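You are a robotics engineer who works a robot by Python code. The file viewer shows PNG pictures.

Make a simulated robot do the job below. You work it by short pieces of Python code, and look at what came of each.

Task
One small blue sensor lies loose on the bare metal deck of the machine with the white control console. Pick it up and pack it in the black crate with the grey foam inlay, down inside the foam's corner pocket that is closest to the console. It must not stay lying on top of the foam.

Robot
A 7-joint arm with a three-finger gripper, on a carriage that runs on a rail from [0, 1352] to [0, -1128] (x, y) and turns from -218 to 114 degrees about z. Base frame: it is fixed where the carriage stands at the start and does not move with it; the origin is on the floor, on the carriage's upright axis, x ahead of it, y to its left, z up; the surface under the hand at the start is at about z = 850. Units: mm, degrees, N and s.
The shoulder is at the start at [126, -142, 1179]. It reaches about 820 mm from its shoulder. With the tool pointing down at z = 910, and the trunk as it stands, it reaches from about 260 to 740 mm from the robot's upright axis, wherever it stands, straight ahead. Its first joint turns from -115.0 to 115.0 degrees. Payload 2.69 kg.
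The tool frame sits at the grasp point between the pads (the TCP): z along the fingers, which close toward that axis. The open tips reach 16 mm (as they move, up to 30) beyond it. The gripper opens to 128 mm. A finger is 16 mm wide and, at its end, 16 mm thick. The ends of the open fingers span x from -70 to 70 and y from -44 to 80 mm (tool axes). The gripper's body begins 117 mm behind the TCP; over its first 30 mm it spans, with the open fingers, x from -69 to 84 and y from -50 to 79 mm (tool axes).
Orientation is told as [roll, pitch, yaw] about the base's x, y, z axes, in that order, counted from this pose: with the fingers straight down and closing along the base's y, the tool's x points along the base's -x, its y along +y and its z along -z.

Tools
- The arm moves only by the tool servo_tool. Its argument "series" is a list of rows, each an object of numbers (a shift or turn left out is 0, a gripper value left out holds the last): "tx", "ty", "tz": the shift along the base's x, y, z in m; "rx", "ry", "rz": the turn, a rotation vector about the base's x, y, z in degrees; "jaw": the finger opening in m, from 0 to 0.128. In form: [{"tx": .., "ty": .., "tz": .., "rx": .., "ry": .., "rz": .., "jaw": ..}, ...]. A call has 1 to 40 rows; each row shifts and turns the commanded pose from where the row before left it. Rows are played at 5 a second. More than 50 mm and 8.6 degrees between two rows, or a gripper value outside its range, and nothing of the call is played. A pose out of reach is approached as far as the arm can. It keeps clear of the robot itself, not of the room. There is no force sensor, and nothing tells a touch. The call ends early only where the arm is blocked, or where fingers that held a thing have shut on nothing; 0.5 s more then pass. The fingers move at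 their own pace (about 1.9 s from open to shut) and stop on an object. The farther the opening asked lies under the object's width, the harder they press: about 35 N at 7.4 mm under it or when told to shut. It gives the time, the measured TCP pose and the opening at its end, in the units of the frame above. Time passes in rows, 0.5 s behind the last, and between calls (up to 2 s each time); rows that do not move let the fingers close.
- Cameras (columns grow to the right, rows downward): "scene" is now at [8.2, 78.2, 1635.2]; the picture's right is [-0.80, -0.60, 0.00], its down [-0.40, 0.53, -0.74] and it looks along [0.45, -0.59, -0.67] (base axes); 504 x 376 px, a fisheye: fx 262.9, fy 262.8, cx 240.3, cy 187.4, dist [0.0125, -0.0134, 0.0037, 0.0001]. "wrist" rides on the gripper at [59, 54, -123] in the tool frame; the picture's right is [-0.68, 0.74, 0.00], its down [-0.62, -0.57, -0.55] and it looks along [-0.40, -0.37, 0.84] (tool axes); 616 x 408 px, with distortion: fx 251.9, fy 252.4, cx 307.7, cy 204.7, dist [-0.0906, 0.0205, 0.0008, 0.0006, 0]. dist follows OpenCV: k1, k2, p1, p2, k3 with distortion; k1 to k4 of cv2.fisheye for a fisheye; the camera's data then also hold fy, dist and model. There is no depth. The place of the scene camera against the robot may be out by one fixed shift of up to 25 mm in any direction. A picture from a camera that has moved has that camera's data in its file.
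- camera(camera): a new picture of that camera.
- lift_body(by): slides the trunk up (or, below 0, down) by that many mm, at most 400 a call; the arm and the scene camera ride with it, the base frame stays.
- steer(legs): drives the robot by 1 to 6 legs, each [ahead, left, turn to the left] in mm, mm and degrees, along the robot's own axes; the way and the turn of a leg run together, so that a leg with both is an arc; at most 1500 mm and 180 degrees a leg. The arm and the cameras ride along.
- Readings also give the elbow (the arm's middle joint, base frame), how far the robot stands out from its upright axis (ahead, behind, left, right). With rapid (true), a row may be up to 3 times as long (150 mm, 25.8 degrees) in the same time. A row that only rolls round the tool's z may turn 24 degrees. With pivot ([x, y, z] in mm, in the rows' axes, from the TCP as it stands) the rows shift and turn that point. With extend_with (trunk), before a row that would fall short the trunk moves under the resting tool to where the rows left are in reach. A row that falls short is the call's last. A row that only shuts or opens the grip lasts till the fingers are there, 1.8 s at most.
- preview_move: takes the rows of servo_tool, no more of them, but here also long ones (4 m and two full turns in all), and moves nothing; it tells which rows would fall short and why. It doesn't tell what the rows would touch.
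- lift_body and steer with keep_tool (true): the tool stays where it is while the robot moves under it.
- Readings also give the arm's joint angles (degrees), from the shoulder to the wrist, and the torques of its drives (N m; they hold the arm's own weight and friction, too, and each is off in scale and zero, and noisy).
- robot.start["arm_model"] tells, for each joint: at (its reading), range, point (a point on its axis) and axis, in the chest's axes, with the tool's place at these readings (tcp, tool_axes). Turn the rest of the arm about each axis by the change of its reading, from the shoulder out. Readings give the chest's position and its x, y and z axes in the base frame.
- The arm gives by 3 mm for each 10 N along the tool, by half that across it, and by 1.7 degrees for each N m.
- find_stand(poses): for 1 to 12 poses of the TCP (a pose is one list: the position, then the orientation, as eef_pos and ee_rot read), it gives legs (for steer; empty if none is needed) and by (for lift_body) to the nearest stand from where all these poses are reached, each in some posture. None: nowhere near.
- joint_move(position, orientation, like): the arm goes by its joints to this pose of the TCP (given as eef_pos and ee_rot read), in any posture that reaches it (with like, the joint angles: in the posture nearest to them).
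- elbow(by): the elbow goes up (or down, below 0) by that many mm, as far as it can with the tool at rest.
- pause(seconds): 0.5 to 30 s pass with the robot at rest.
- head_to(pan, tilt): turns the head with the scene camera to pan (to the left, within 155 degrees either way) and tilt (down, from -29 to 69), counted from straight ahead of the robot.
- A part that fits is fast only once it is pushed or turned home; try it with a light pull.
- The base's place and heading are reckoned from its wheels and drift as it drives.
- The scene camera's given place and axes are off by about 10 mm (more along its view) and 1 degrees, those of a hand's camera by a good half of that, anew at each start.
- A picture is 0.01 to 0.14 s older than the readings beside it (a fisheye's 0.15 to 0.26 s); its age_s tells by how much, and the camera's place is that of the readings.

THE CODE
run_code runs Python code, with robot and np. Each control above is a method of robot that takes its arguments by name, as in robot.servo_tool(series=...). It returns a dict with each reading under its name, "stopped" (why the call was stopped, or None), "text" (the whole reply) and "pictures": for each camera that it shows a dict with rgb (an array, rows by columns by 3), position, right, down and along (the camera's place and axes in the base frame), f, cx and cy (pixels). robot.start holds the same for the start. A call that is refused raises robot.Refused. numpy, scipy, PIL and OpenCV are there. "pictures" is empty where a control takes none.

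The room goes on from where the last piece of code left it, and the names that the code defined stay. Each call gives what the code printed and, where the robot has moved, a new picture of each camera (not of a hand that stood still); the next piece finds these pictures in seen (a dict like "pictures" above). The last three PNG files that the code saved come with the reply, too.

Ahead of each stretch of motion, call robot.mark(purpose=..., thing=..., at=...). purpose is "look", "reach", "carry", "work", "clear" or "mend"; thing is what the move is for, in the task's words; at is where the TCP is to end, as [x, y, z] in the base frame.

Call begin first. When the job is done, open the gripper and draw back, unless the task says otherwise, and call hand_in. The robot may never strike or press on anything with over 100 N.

Request:
begin()

```text
The code runs in /workdir/runs/start0.
time: 0.0
eef_pos: [328.3, -300.3, 1328.9]
ee_rot: [0.0, -0.1, -0.1]
grip_width: 128.1
joint angles: [65.1, -27.0, 4.6, 61.3, -62.8, 151.3, -100.9]
joint torques: [-0.17, 0.35, -7.82, -4.66, -0.02, -0.01, -0.06]
elbow: [171.1, -179.3, 1482.6]
trunk travel left (down, up): [-816.0, 174.0]
robot x, y, heading: [0.9, -0.8, 0.2]
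stands out: [408.0, 218.0, 1562.0, 1338.0]
chest position: [-0.3, 0.5, 1199.4]
chest axes: [[1.0, 0.0, 0.0], [0.0, 1.0, 0.0], [0.0, 0.0, 1.0]]
head pan, tilt: [-53.0, 42.0]
at 0 s; pictures: scene, wrist
```

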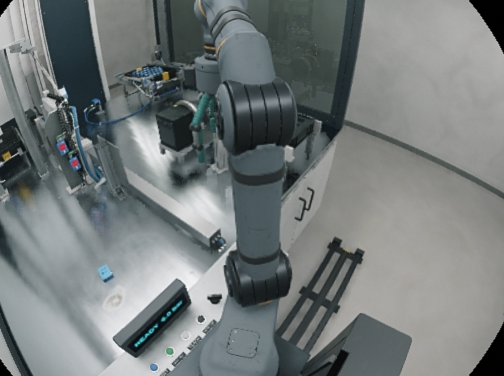

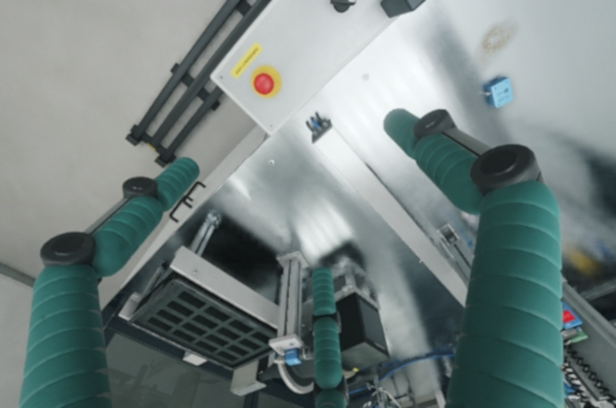

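```python
from PIL import Image
import cv2
print(robot.start.keys())
print(robot.start['text'])
print(robot.start['arm_model'])
for k,p in robot.start['pictures'].items():
    print(k,{a:b for a,b in p.items() if a!='rgb'})
    im=Image.fromarray(p['rgb']); im.resize((im.width*3,im.height*3),Image.LANCZOS).save(f'{k}0.png')
```

```text
dict_keys(['stopped', 'text', 'time', 'eef_pos', 'ee_rot', 'grip_width', 'joint angles', 'joint torques', 'elbow', 'trunk travel left (down, up)', 'robot x, y, heading', 'stands out', 'chest position', 'chest axes', 'head pan, tilt', 'pictures', 'arm_model'])
time: 0.0
eef_pos: [328.3, -300.3, 1328.9]
ee_rot: [0.0, -0.1, -0.1]
grip_width: 128.1
joint angles: [65.1, -27.0, 4.6, 61.3, -62.8, 151.3, -100.9]
joint torques: [-0.17, 0.35, -7.82, -4.66, -0.02, -0.01, -0.06]
elbow: [171.1, -179.3, 1482.6]
trunk travel left (down, up): [-816.0, 174.0]
robot x, y, heading: [0.9, -0.8, 0.2]
stands out: [408.0, 218.0, 1562.0, 1338.0]
chest position: [-0.3, 0.5, 1199.4]
chest axes: [[1.0, 0.0, 0.0], [0.0, 1.0, 0.0], [0.0, 0.0, 1.0]]
head pan, tilt: [-53.0, 42.0]
{'at': [65.14, -26.99, 4.57, 61.31, -62.82, 151.31, -100.95], 'range': [[-112.0, 112.0], [-135.0, 135.0], [-18.0, 155.0], [2.0, 147.0], [-164.0, 164.0], [-164.0, 164.0], [-172.0, 172.0]], 'point': [[60.0, 0.0, -100.0], [126.0, -142.5, -20.0], [126.0, -142.5, 0.0], [171.5, -178.2, 283.5], [213.8, -211.4, 346.0], [327.6, -300.7, 410.8], [327.7, -300.7, 340.8]], 'axis': [[0.0, 0.0, -1.0], [0.0, 0.0, -1.0], [0.6176, 0.7865, 0.0], [0.6176, 0.7865, 0.0], [0.7178, -0.5637, 0.4087], [0.8509, -0.1653, -0.4986], [0.0019, 0.0005, -1.0]], 'slides': [False, False, False, False, False, False, False], 'tcp': [328.1, -300.6, 130.8], 'tool_axes': [[-1.0, 0.0013, -0.0019], [0.0013, 1.0, 0.0005], [0.0019, 0.0005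, -1.0]]}
scene {'position': array([   8.2,   78.2, 1635.2]), 'right': array([-0.7986, -0.6019,  0.    ]), 'down': array([-0.403 ,  0.5347, -0.7427]), 'along': array([ 0.447 , -0.5932, -0.6696]), 'f': 262.9, 'cx': 240.3, 'cy': 187.4, 'fy': 262.8, 'dist': array([ 0.0125, -0.0134,  0.0037,  0.0001]), 'model': 'fisheye', 'age_s': 0.207}
wrist {'position': array([ 267.8, -247.1, 1453.9]), 'right': array([0.6772, 0.7358, 0.001 ]), 'down': array([ 0.6143, -0.5662,  0.5495]), 'along': array([ 0.4048, -0.3715, -0.8355]), 'f': 251.9, 'cx': 307.7, 'cy': 204.7, 'fy': 252.4, 'dist': array([-0.0906,  0.0205,  0.0008,  0.0006,  0.    ]), 'model': 'radial', 'age_s': 0.088}
at 0 s; pictures: scene0.png, wrist0.png
```

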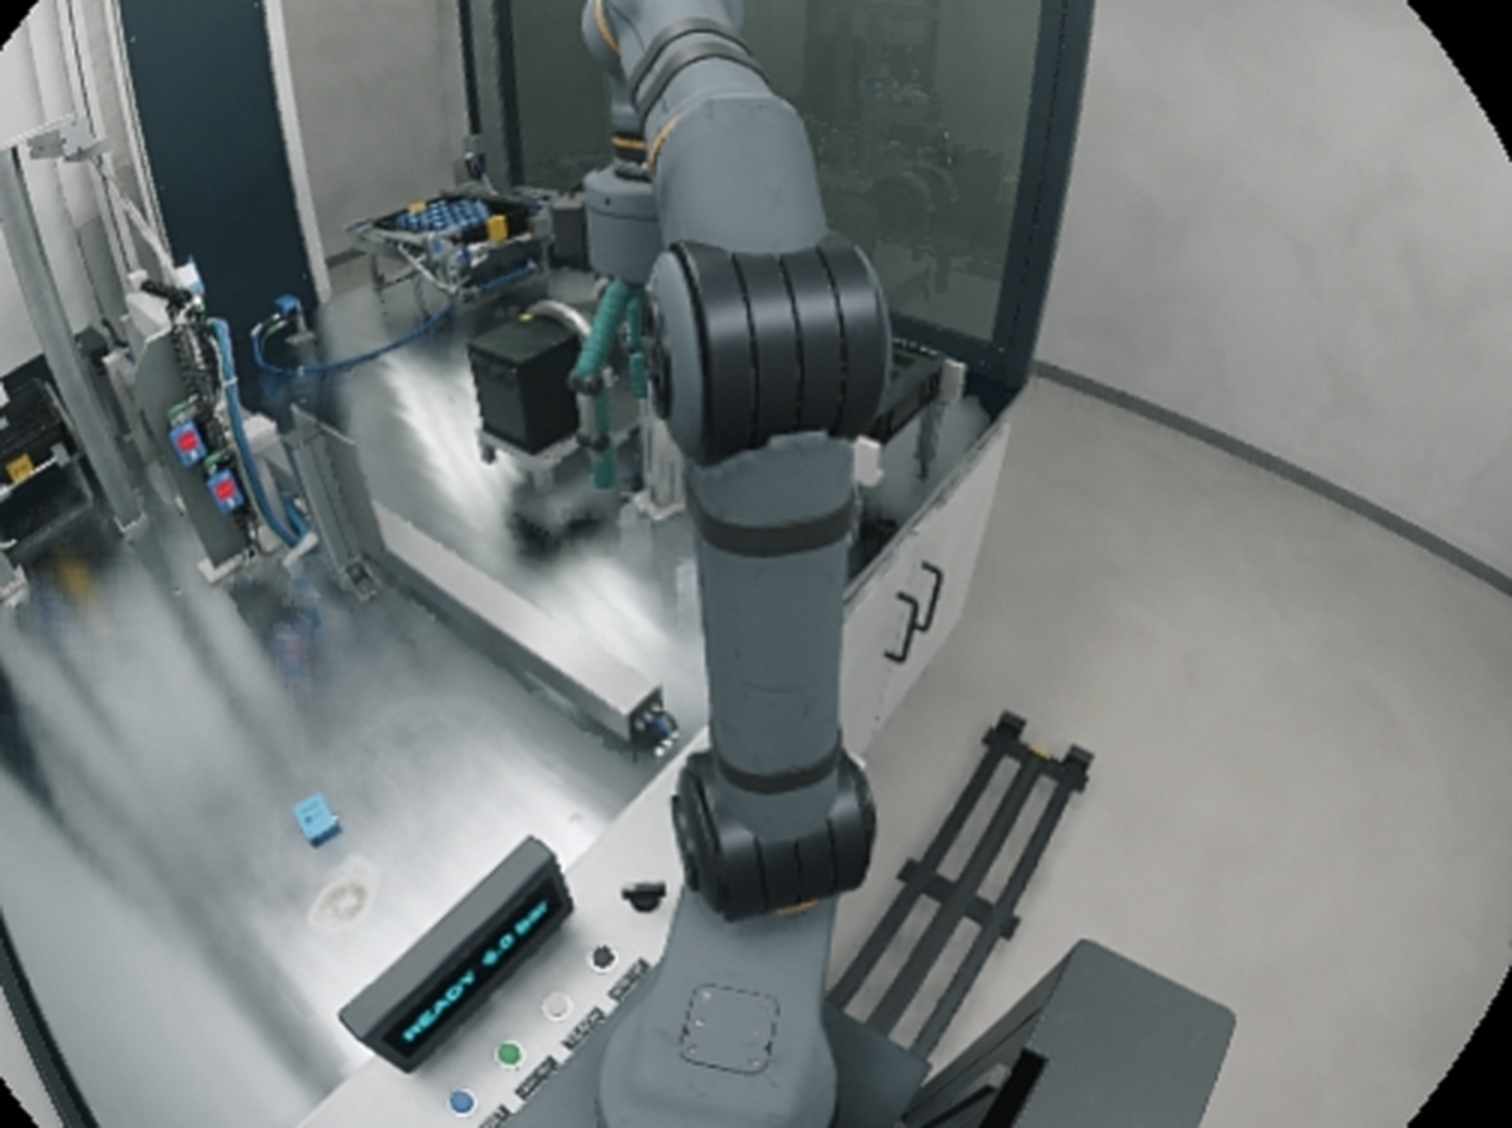

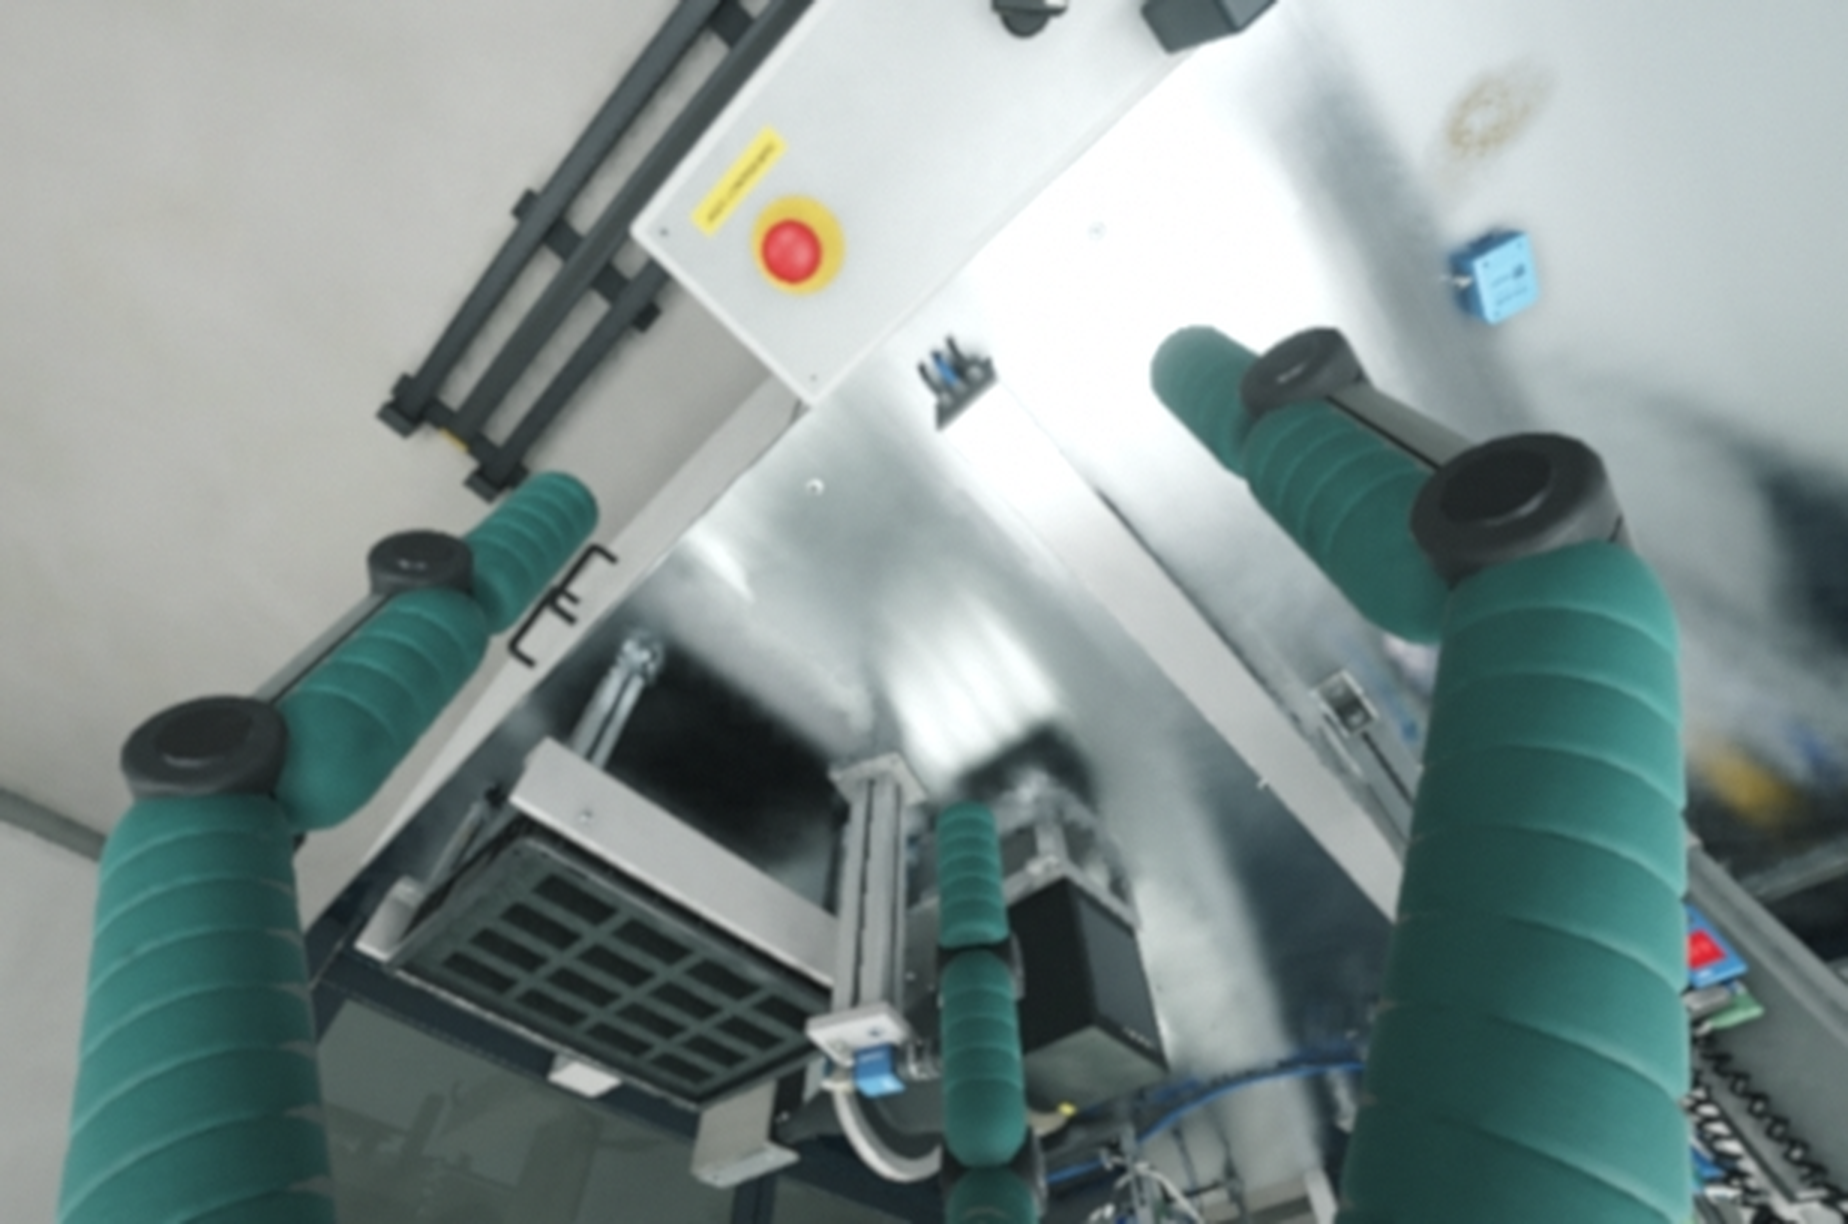

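```python
def KD(p):
    return np.array([[p['f'],0,p['cx']],[0,p['fy'],p['cy']],[0,0,1.]]), np.array(p['dist'],float)
def Rm(p): return np.stack([p['right'],p['down'],p['along']],1)
def ray(p,u,v):
    K,D=KD(p); pt=np.array([[[u,v]]],float)
    if p['model']=='fisheye': n=cv2.fisheye.undistortPoints(pt,K,D)[0,0]
    else: n=cv2.undistortPointsIter(pt,K,D,None,None,(cv2.TERM_CRITERIA_COUNT|cv2.TERM_CRITERIA_EPS,100,1e-9))[0,0]
    d=Rm(p)@np.array([n[0],n[1],1]); return np.array(p['position'],float), d/np.linalg.norm(d)
def proj(p,X):
    K,D=KD(p); X=np.atleast_2d(np.array(X,float)); c=(X-p['position'])@Rm(p)
    if p['model']=='fisheye': return cv2.fisheye.projectPoints(c[None],np.zeros(3),np.zeros(3),K,D)[0][0]
    return cv2.projectPoints(c,np.zeros(3),np.zeros(3),K,D)[0][:,0]
def onz(p,u,v,z):
    o,d=ray(p,u,v); return o+d*(z-o[2])/d[2]
def tri(*rs):
    A=np.zeros((3,3));b=np.zeros(3)
    for o,d in rs:
        M=np.eye(3)-np.outer(d,d);A+=M;b+=M@o
    X=np.linalg.solve(A,b)
    return X,[round(float(np.linalg.norm(np.cross(X-o,d))),1) for o,d in rs]
def crop(p,u0,v0,u1,v1,s,name,gain=1.0,gamma=1.0):
    a=p['rgb'][v0:v1,u0:u1].astype(float)/255
    a=np.clip(gain*a**gamma,0,1)
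    im=Image.fromarray((a*255).astype(np.uint8)); im.resize((im.width*s,im.height*s),Image.BICUBIC).save(name)
np.set_printoptions(precision=1,suppress=True)
S0=robot.start['pictures']['scene'];W0=robot.start['pictures']['wrist']
f3=lambda u,v:((u+.5)/3-.5,(v+.5)/3-.5)
print('sensor',tri(ray(S0,*f3(315,815)),ray(W0,*f3(1505,277))))
print('stain',tri(ray(S0,*f3(342,902)),ray(W0,*f3(1485,118))))
print('screw',tri(ray(S0,*f3(576,817)),ray(W0,*f3(1097,231))))
print('knob',tri(ray(S0,*f3(645,895)),ray(W0,*f3(1027,10))))
print('yellow on black box',tri(ray(S0,*f3(526,318)),ray(W0,*f3(1067,1109))))
print('bracket',tri(ray(S0,*f3(360,580)),ray(W0,*f3(1345,705))))
for z in (850,950,1000,1050,1100):
    print(z,onz(W0,*f3(572,897),z),onz(W0,*f3(530,835),z),onz(W0,*f3(400,965),z),onz(W0,*f3(700,1105),z))
print('leg',onz(W0,*f3(640,655),850),'post',onz(W0,*f3(875,780),850))
crop(W0,465,60,535,125,12,'a.png');crop(S0,85,252,130,295,16,'b.png');crop(W0,105,230,325,408,6,'c.png',1.3,0.7)
```

```text
sensor (array([648.4,  38.3, 841.9]), [7.7, 7.7])
stain (array([542.8,  82.9, 816.7]), [9.4, 9.4])
screw (array([ 411.6, -187.6,  823.4]), [8.5, 8.5])
knob (array([ 265.8, -146.8,  876.9]), [8.1, 8.1])
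yellow on black box (array([1172.5, -825.1, 1010.7]), [4.6, 4.6])
bracket (array([1000.8, -262.6,  810.3]), [4.0, 4.0])
850 [  572.  -1158.4   850. ] [  469.3 -1090.4   850. ] [  488.  -1516.3   850. ] [ 1060.5 -1524.2   850. ]
950 [  521.6 -1007.5   950. ] [ 435.9 -950.7  950. ] [  451.5 -1306.1   950. ] [  929.2 -1312.7   950. ]
1000 [ 496.4 -932.  1000. ] [ 419.2 -880.9 1000. ] [  433.3 -1201.   1000. ] [  863.6 -1207.   1000. ]
1050 [ 471.3 -856.6 1050. ] [ 402.5 -811.1 1050. ] [  415.1 -1095.9  1050. ] [  798.  -1101.2  1050. ]
1100 [ 446.1 -781.1 1100. ] [ 385.9 -741.3 1100. ] [ 396.8 -990.9 1100. ] [ 732.3 -995.5 1100. ]
leg [ 402.1 -757.8  850. ] post [ 685.6 -705.8  850. ]
at 0 s; pictures: a.png, b.png, c.png
```

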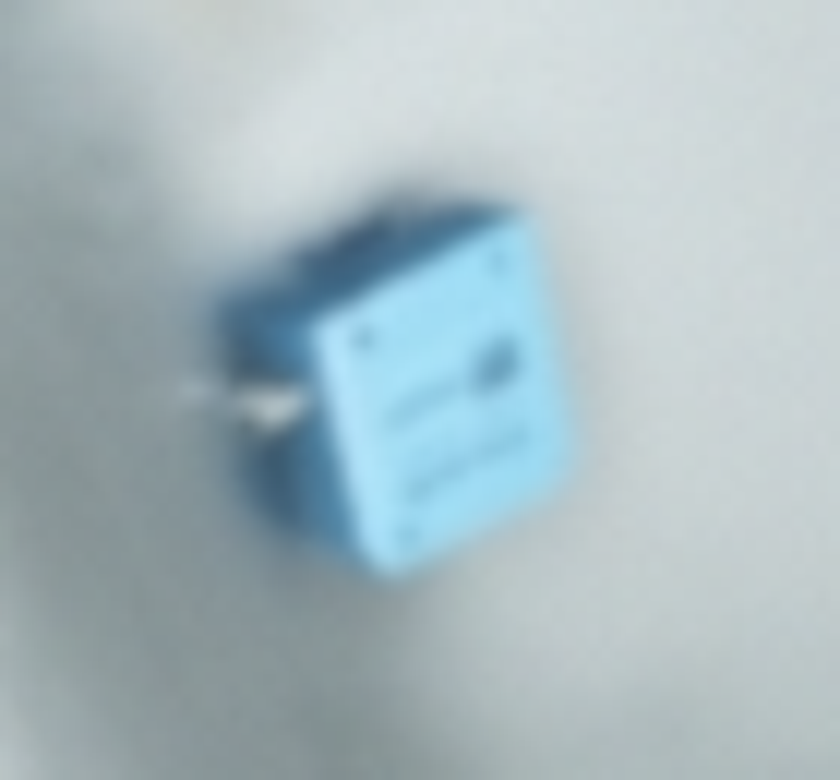

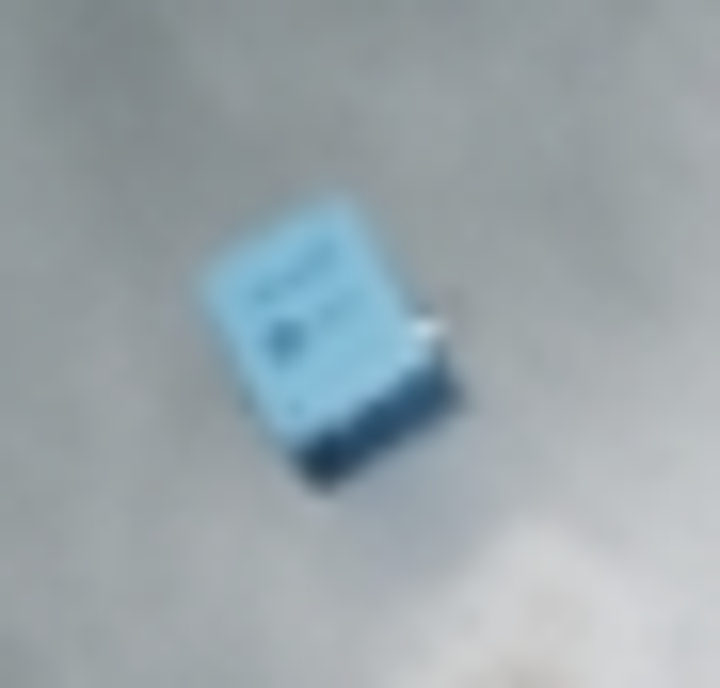

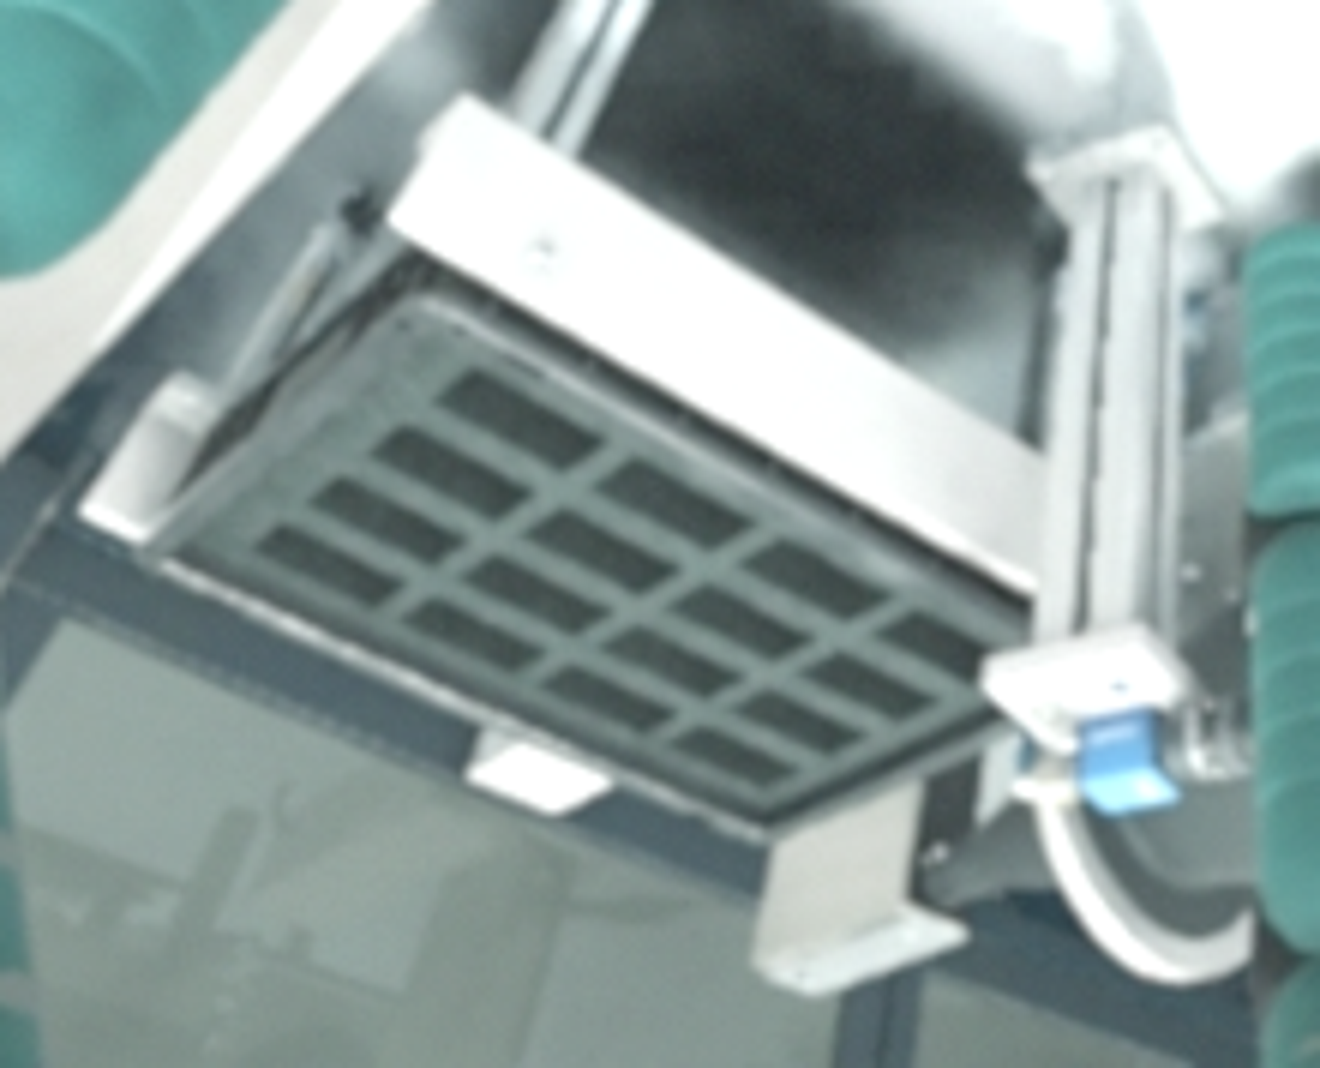

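```python
def cp(u0,v0,s): return lambda u,v:(u0+(u+.5)/s-.5,v0+(v+.5)/s-.5)
fa=cp(465,60,12);fb=cp(85,252,16);fc=cp(105,230,6)
cw=[(310,320),(530,205),(580,475),(378,585)]
cs=[(440,355),(285,452),(195,275),(345,188)]
for z in (850,870):
    for P,f,c in((W0,fa,cw),(S0,fb,cs)):
        X=np.array([onz(P,*f(*q),z) for q in c]);print(z,X.mean(0),X[:,:2].tolist().__len__(),[ (round(np.linalg.norm(X[(i+1)%4]-X[i]),1), round(np.degrees(np.arctan2(*(X[(i+1)%4]-X[i])[1::-1])),1)) for i in range(4)])
for a,b in zip(cw,cs): print(tri(ray(W0,*fa(*a)),ray(S0,*fb(*b))))
X=onz(W0,*fa(310,320),870)
for h in(15,20,25,30): print(h,(proj(W0,X-[0,0,h])[0]-[465,60]+.5)*12)
X=onz(S0,*fb(285,452),870)
for h in(15,20,25,30): print(h,(proj(S0,X-[0,0,h])[0]-[85,252]+.5)*16)
pk=[(472,366),(605,438),(565,472),(433,400)]
for z in (1000,1030,1050):
    X=np.array([onz(W0,*fc(*q),z) for q in pk]);print(X)
    print([onz(W0,*fc(*q),z) for q in [(250,552),(760,795),(945,700)]])
```

```text
850 [637.9  30.7 850. ] 4 [(np.float64(42.8), np.float64(78.6)), (np.float64(57.1), np.float64(-10.1)), (np.float64(41.3), np.float64(-99.2)), (np.float64(58.7), np.float64(171.4))]
850 [652.8  42.1 850. ] 4 [(np.float64(43.3), np.float64(79.9)), (np.float64(57.7), np.float64(-10.6)), (np.float64(42.6), np.float64(-102.0)), (np.float64(56.3), np.float64(170.1))]
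870 [625.6  21.5 870. ] 4 [(np.float64(41.4), np.float64(78.6)), (np.float64(55.2), np.float64(-10.1)), (np.float64(39.9), np.float64(-99.2)), (np.float64(56.8), np.float64(171.4))]
870 [636.4  43.  870. ] 4 [(np.float64(42.2), np.float64(79.9)), (np.float64(56.2), np.float64(-10.6)), (np.float64(41.5), np.float64(-102.0)), (np.float64(54.8), np.float64(170.1))]
(array([618.6,  22.9, 840.9]), [7.9, 7.9])
(array([627.5,  66. , 839.9]), [7.5, 7.5])
(array([685. ,  55.6, 839.7]), [7.3, 7.3])
(array([677.6,  13.7, 839.1]), [6.4, 6.4])
15 [262.4 307.8]
20 [246.9 303.8]
25 [231.5 299.8]
30 [216.3 295.9]
15 [312.5 485.3]
20 [321.3 496.1]
25 [330.1 506.7]
30 [338.8 517.3]
[[ 461.7 -914.8 1000. ]
 [ 537.6 -912.8 1000. ]
 [ 540.3 -954.  1000. ]
 [ 462.8 -954.3 1000. ]]
[array([  464.6, -1163.8,  1000. ]), array([  826.7, -1169.2,  1000. ]), array([ 822.4, -979.6, 1000. ])]
[[ 448.9 -870.7 1030. ]
 [ 519.8 -868.8 1030. ]
 [ 522.3 -907.3 1030. ]
 [ 449.9 -907.5 1030. ]]
[array([  451.6, -1103.2,  1030. ]), array([  789.7, -1108.3,  1030. ]), array([ 785.8, -931.1, 1030. ])]
[[ 440.4 -841.2 1050. ]
 [ 507.9 -839.4 1050. ]
 [ 510.3 -876.1 1050. ]
 [ 441.3 -876.4 1050. ]]
[array([  442.9, -1062.8,  1050. ]), array([  765.1, -1067.6,  1050. ]), array([ 761.3, -898.9, 1050. ])]
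at 0 s; pictures: none, as the robot has not moved
```

```python
def rect(p,x0,x1,y0,y1,z,s=2,img=None):
    # output: columns = x increasing, rows = y decreasing
    xs=np.arange(x0,x1,1/s);ys=np.arange(y1,y0,-1/s)
    XX,YY=np.meshgrid(xs,ys);P=np.stack([XX.ravel(),YY.ravel(),np.full(XX.size,z)],1)
    uv=proj(p,P).reshape(*XX.shape,2).astype(np.float32)
    return cv2.remap(p['rgb'] if img is None else img,uv[...,0],uv[...,1],cv2.INTER_CUBIC),xs,ys
def avg(cam,n=6):
    ps=[robot.camera(camera=cam)['pictures'][cam] for i in range(n)]
    q=dict(ps[0]);q['f32']=np.mean([p['rgb'].astype(np.float32) for p in ps],0);q['rgb']=q['f32'].round().astype(np.uint8);return q
r=robot.camera(camera='wrist');print(r['text'])
a,xs,ys=rect(W0,350,900,-1200,-700,1030,2)
Image.fromarray(np.clip(a.astype(float)*1.8,0,255).astype(np.uint8)).save('a.png')
g=a.astype(float).mean(2)
col=g[:,(xs>465)&(xs<505)].mean(1)
print([(int(y),int(c)) for y,c in zip(ys[::6],col[::6]) if -1140<y<-820])
row=g[(ys<-945)&(ys>-965)].mean(0)
print([(int(x),int(c)) for x,c in zip(xs[::6],row[::6]) if 400<x<820])
```

```text
taken
[(-823, 28), (-826, 30), (-829, 37), (-832, 48), (-835, 59), (-838, 74), (-841, 93), (-844, 107), (-847, 104), (-850, 88), (-853, 75), (-856, 73), (-859, 76), (-862, 76), (-865, 69), (-868, 58), (-871, 43), (-874, 32), (-877, 29), (-880, 29), (-883, 30), (-886, 31), (-889, 31), (-892, 32), (-895, 33), (-898, 33), (-901, 34), (-904, 38), (-907, 47), (-910, 59), (-913, 69), (-916, 74), (-919, 76), (-922, 76), (-925, 75), (-928, 70), (-931, 59), (-934, 46), (-937, 35), (-940, 30), (-943, 29), (-946, 30), (-949, 31), (-952, 31), (-955, 32), (-958, 32), (-961, 33), (-964, 34), (-967, 37), (-970, 45), (-973, 55), (-976, 65), (-979, 71), (-982, 74), (-985, 74), (-988, 74), (-991, 71), (-994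, 64), (-997, 52), (-1000, 41), (-1003, 33), (-1006, 31), (-1009, 31), (-1012, 31), (-1015, 32), (-1018, 32), (-1021, 33), (-1024, 33), (-1027, 34), (-1030, 37), (-1033, 43), (-1036, 52), (-1039, 61), (-1042, 68), (-1045, 72), (-1048, 74), (-1051, 74), (-1054, 71), (-1057, 65), (-1060, 55), (-1063, 45), (-1066, 36), (-1069, 32), (-1072, 31), (-1075, 32), (-1078, 33), (-1081, 34), (-1084, 34), (-1087, 34), (-1090, 35), (-1093, 36), (-1096, 40), (-1099, 46), (-1102, 52), (-1105, 58), (-1108, 61), (-1111, 63), (-1114, 62), (-1117, 59), (-1120, 55), (-1123, 51), (-1126, 47), (-1129, 45), (-1132, 42), (-1135, 40), (-1138, 42)]
[(401, 64), (404, 62), (407, 67), (410, 75), (413, 79), (416, 79), (419, 77), (422, 70), (425, 64), (428, 63), (431, 64), (434, 66), (437, 67), (440, 70), (443, 71), (446, 67), (449, 53), (452, 36), (455, 30), (458, 30), (461, 31), (464, 32), (467, 32), (470, 31), (473, 30), (476, 31), (479, 33), (482, 32), (485, 31), (488, 31), (491, 33), (494, 33), (497, 33), (500, 32), (503, 32), (506, 31), (509, 30), (512, 29), (515, 28), (518, 29), (521, 40), (524, 59), (527, 73), (530, 75), (533, 71), (536, 59), (539, 42), (542, 32), (545, 31), (548, 32), (551, 33), (554, 33), (557, 33), (560, 33), (563, 33), (566, 32), (569, 31), (572, 31), (575, 31), (578, 32), (581, 32), (584, 31), (587, 31), (590, 31), (593, 31), (596, 30), (599, 29), (602, 28), (605, 30), (608, 40), (611, 57), (614, 70), (617, 76), (620, 73), (623, 63), (626, 48), (629, 37), (632, 34), (635, 34), (638, 34), (641, 34), (644, 33), (647, 33), (650, 33), (653, 32), (656, 32), (659, 32), (662, 32), (665, 33), (668, 33), (671, 32), (674, 32), (677, 31), (680, 31), (683, 31), (686, 30), (689, 28), (692, 30), (695, 40), (698, 55), (701, 67), (704, 74), (707, 72), (710, 64), (713, 52), (716, 40), (719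, 33), (722, 31), (725, 31), (728, 30), (731, 31), (734, 31), (737, 31), (740, 30), (743, 31), (746, 31), (749, 31), (752, 31), (755, 32), (758, 32), (761, 32), (764, 32), (767, 31), (770, 31), (773, 30), (776, 30), (779, 32), (782, 39), (785, 49), (788, 61), (791, 68), (794, 71), (797, 69), (800, 64), (803, 54), (806, 43), (809, 34), (812, 31), (815, 31), (818, 36)]
at 0 s; pictures: a.png
```

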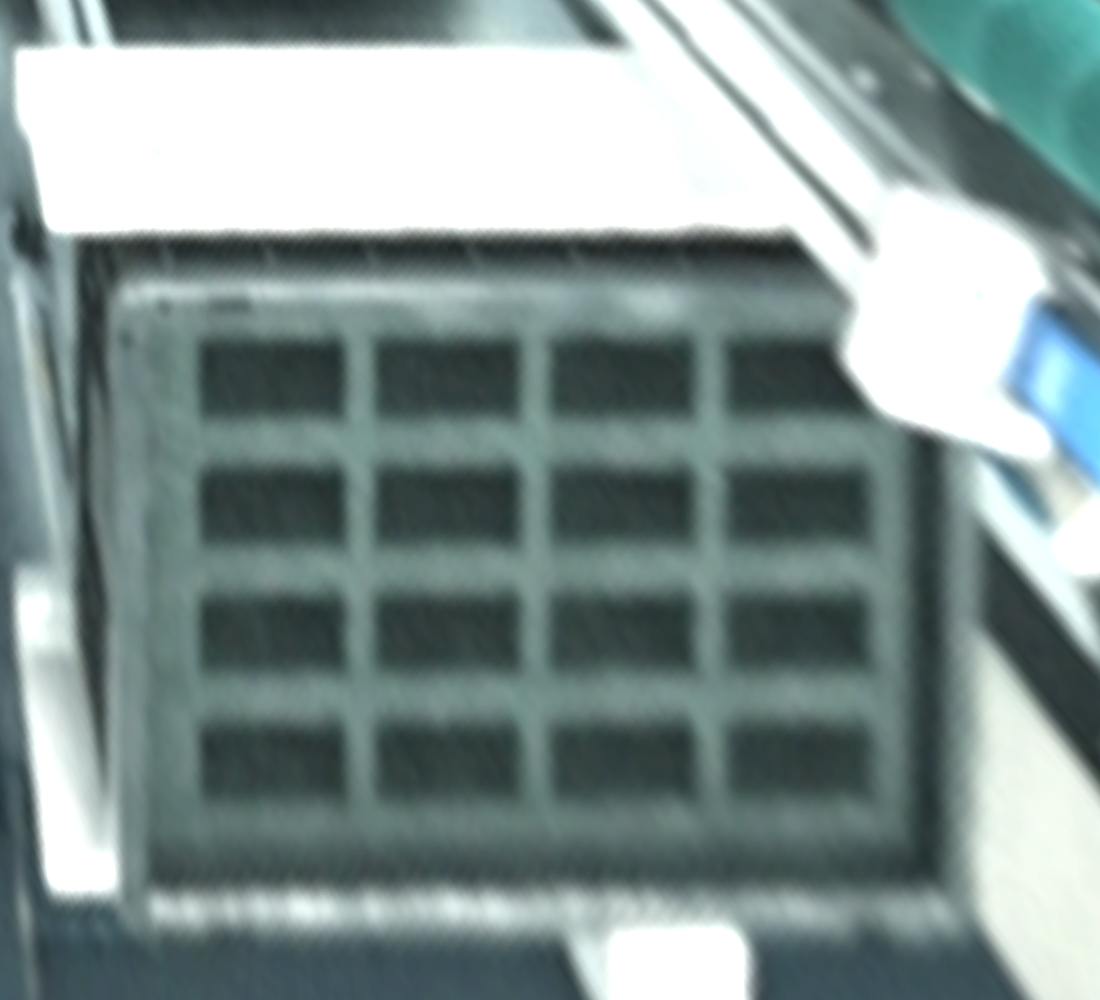

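```python
from scipy.spatial.transform import Rotation as Rot, Slerp
from scipy.optimize import least_squares
AM=robot.start['arm_model'];Q0=np.array(AM['at']);RG=np.array(AM['range']);PT=np.array(AM['point']);AX=np.array(AM['axis']);AX/=np.linalg.norm(AX,axis=1)[:,None]
RD=np.diag([-1.,1,-1])
def fk(q):
    R=np.eye(3);t=np.zeros(3);pts=[]
    for i in range(7):
        pts.append(R@PT[i]+t)
        Ri=Rot.from_rotvec(AX[i]*np.radians(q[i]-Q0[i])).as_matrix()
        t=t+R@(PT[i]-Ri@PT[i]);R=R@Ri
    return R@np.array(AM['tcp'])+t,R@np.array(AM['tool_axes']).T,np.array(pts)
def e2R(e): return Rot.from_euler('xyz',e,degrees=True).as_matrix()@RD
def R2e(R): return Rot.from_matrix(R@RD).as_euler('xyz',degrees=True)
def ik(p,R,q0,chest,w=0.02):
    def f(q):
        a,b,_=fk(q);return np.r_[a+chest-p,np.degrees(Rot.from_matrix(b@R.T).as_rotvec())*5,(q-q0)*w]
    s=least_squares(f,np.clip(q0,RG[:,0]+.01,RG[:,1]-.01),bounds=(RG[:,0],RG[:,1]));return s.x,np.linalg.norm(s.fun[:6])
Rx=lambda a:Rot.from_euler('x',a,degrees=True).as_matrix()
Ry=lambda a:Rot.from_euler('y',a,degrees=True).as_matrix()
Rz=lambda a:Rot.from_euler('z',a,degrees=True).as_matrix()
Rpl=Rx(-75)@Rz(180)@RD;print(Rpl.round(2).tolist(),R2e(Rpl))
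for pl in ([450,-800,1120],[480,-880,1070]):
    print(robot.find_stand(poses=[[625,-10,880,0,0,170],[625,-10,1000,0,0,170],pl+list(R2e(Rpl))])['text'])
for yb in (-150,-220):
    chest=np.array([0,yb,1199.4]);q=Q0.copy();print('stand',yb)
    p0=np.array([328,-300+yb,1329.]);p1=np.array([625,-10,1000.])
    for s in np.linspace(0,1,7)[1:]:
        q,e=ik(p0+(p1-p0)*s,Rz(-190*s)@RD,q,chest);print(q,round(e,1))
    q,e=ik(np.array([625,-10,880.]),Rz(-190)@RD,q,chest);print('pick',q,round(e,1),fk(q)[2][[1,3,5]]+chest)
    p2=np.array([450,-800,1160.]);p1=np.array([600,-50,1050.])
    for s in np.linspace(0,1,9):
        q,e=ik(p1+(p2-p1)*s,Rx(-75*s)@Rz(-190+10*s)@RD,q,chest);print(q,round(e,1))
    print(fk(q)[2][[1,3,5]]+chest)
```

```text
[[1.0, -0.0, 0.0], [-0.0, -0.26, -0.97], [0.0, 0.97, -0.26]] [ 75.   0. 180.]
legs: [[0.0, -75.2, 0.0], [0.0, 0.0, 30.0]]
by: 0.0
legs: [[0.0, -150.0, 0.0], [0.0, 0.0, 30.0]]
by: 0.0
stand -150
[ 46.8 -18.6  -4.7  87.  -41.3 120.7 -37.8] 0.0
[ 29.1 -10.5  -5.6 101.6 -31.4 101.2  13.4] 0.0
[ 13.   -3.3   0.  108.8 -24.4  84.4  60.9] 0.0
[ -0.8   2.5  11.  108.7 -19.6  70.9 105.4] 0.0
[-12.1   6.7  25.3 100.8 -17.1  63.1 146.6] 0.0
[-50.1  47.7  49.9  68.  -20.4  73.2 172. ] 0.0
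pick [-63.8  63.9  70.7  53.3 -17.9  65.7 172. ] 0.0 [[ 129.4   -9.1 1179.4]
 [ 412.1   -9.6 1261.3]
 [ 625.   -10.  1160. ]]
[-61.8  66.5  47.3  60.7 -24.8  85.5 160.5] 0.0
[-62.   73.   43.7  65.3 -33.4  82.3 157.5] 0.0
[-61.7  79.3  41.9  68.2 -41.4  77.2 155.7] 0.0
[-60.8  85.4  41.9  69.4 -49.1  70.3 155.4] 0.0
[-59.2  91.2  43.8  68.4 -57.   62.4 156.7] 0.0
[-56.5  95.9  47.8  64.5 -65.4  54.2 159.5] 0.0
[-51.8  98.7  54.2  56.9 -74.3  46.5 163.2] 0.0
[-43.3  97.6  62.7  45.3 -82.9  39.3 167.2] 0.0
[-28.5  89.5  72.6  30.6 -91.2  32.6 171.8] 0.0
[[ 198.1  -75.1 1179.4]
 [ 336.  -324.  1251.7]
 [ 450.  -529.5 1232.4]]
stand -220
[ 44.9 -18.2  -6.   88.5 -41.3 120.6 -36.4] 0.0
[ 25.4  -9.8  -7.3 103.3 -31.3 101.2  16.4] 0.0
[  7.8  -2.5  -1.  110.  -24.3  84.2  65.4] 0.0
[ -6.9   3.   11.3 108.3 -19.7  71.1 110.9] 0.0
[-18.2   6.6  27.2  97.5 -17.6  64.8 152.4] 0.0
[-64.1  56.3  60.6  45.3 -25.9  88.2 172. ] 0.0
pick [-72.7  66.   82.8  25.6 -24.6  85.  172. ] 0.0 [[ 106.8  -70.1 1179.4]
 [ 394.3  -36.8 1200.4]
 [ 625.   -10.  1160. ]]
[-75.   73.   59.1  36.3 -31.7 102.  160.4] 0.0
[-78.8  82.5  55.2  41.9 -39.8  98.9 155.9] 0.0
[-81.5  91.3  53.1  45.8 -47.   93.8 152.9] 0.0
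[-83.4  99.6  52.6  47.9 -53.6  87.  151.5] 0.0
[-84.1 107.2  53.8  48.2 -59.9  78.7 151.5] 0.0
[-82.8 113.2  56.8  46.  -66.3  69.6 152.8] 0.0
[-78.3 116.7  61.7  40.9 -72.7  60.  154.9] 0.0
[-68.5 115.6  68.4  32.7 -79.1  49.8 158. ] 0.0
[-52.  107.9  76.4  22.2 -86.   39.4 162.9] 0.0
[[ 156.7  -96.3 1179.4]
 [ 317.8 -334.3 1232.6]
 [ 450.  -529.5 1232.4]]
at 0 s; pictures: scene, wrist
```

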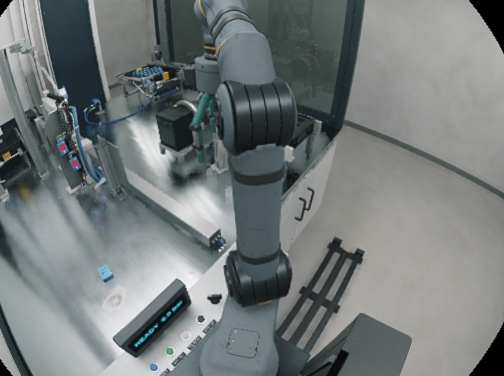

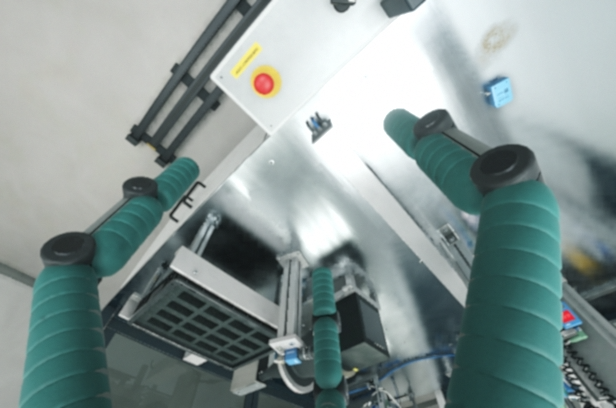

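```python
cur={'p':np.array(robot.start['eef_pos'],float),'R':e2R(robot.start['ee_rot']),'jaw':128.}
def mkrows(ps,Rs,jaws=None):
    rows=[];p=cur['p'];R=cur['R']
    for i,(a,B) in enumerate(zip(ps,Rs)):
        d=(a-p)/1000;rv=np.degrees(Rot.from_matrix(B@R.T).as_rotvec())
        row=dict(tx=d[0],ty=d[1],tz=d[2],rx=rv[0],ry=rv[1],rz=rv[2])
        if jaws is not None and jaws[i] is not None: row['jaw']=jaws[i]/1000
        rows.append({k:float(v) for k,v in row.items()});p=a;R=B
    return rows
def ease(n):
    t=np.linspace(0,1,n+1)[1:];return 3*t**2-2*t**3
def line(p,R,n,via=None):
    p=np.array(p,float);s=ease(n);sl=Slerp([0,1],Rot.from_matrix([cur['R'],R]))
    c=(cur['p']+p)/2 if via is None else np.array(via,float)
    return [(1-t)**2*cur['p']+2*t*(1-t)*c+t*t*p for t in s],list(sl(np.clip(s,0,1)).as_matrix())
LOG=[]
def play(ps,Rs,jaws=None):
    r=robot.servo_tool(series=mkrows(ps,Rs,jaws));LOG.append(r)
    cur['p']=np.array(ps[-1]);cur['R']=Rs[-1]
    print(r['text']);return r
ps,Rs=line([612,-20,1020],e2R([0,0,50]),19,via=[520,-110,1230])
jw=[None]*8+[100.]*11
pv=robot.preview_move(series=mkrows(ps,Rs,jw));print(pv['text'])
```

```text
every row is in reach
at 0 s; pictures: scene, wrist
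```

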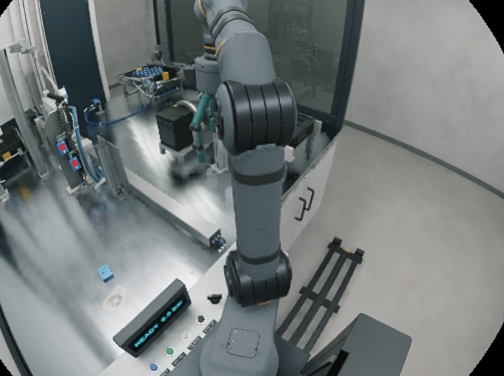

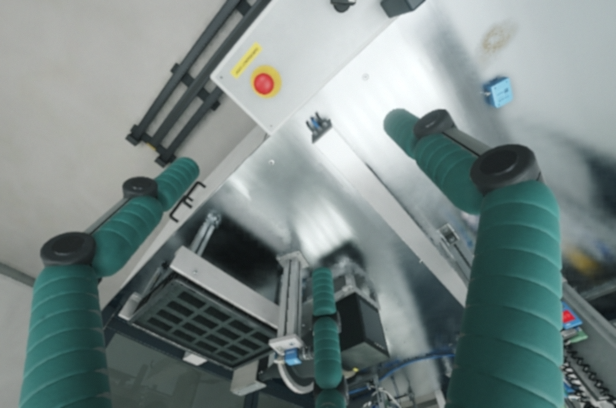

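```python
W0a=avg('wrist');S0a=avg('scene')
robot.mark(purpose='reach',thing='small blue sensor',at=[612,-20,1020])
r1=play(ps,Rs,jw)
W1=avg('wrist');S1=avg('scene')
crop(W1,0,0,616,408,3,'a.png');crop(S1,0,0,504,376,3,'b.png')
```

```text
time: 4.3
eef_pos: [612.4, -20.6, 1021.2]
ee_rot: [0.4, 0.1, 50.0]
grip_width: 100.0
joint angles: [36.1, -45.6, 41.0, 80.5, -18.8, 69.0, -59.6]
joint torques: [0.37, -0.08, -15.98, -4.8, 0.04, -0.08, -0.03]
elbow: [396.5, -56.2, 1392.5]
joints allow a turn about the tool's z of: [230.0, -110.0]
trunk travel left (down, up): [-816.0, 174.0]
robot x, y, heading: [0.9, -0.8, 0.2]
stands out: [685.0, 218.0, 1562.0, 1338.0]
chest position: [0.0, 0.6, 1199.4]
chest axes: [[1.0, 0.0, -0.0003], [0.0, 1.0, -0.0001], [0.0003, 0.0001, 1.0]]
head pan, tilt: [-53.0, 42.0]
at 4 s; pictures: scene, wrist, a.png, b.png
```

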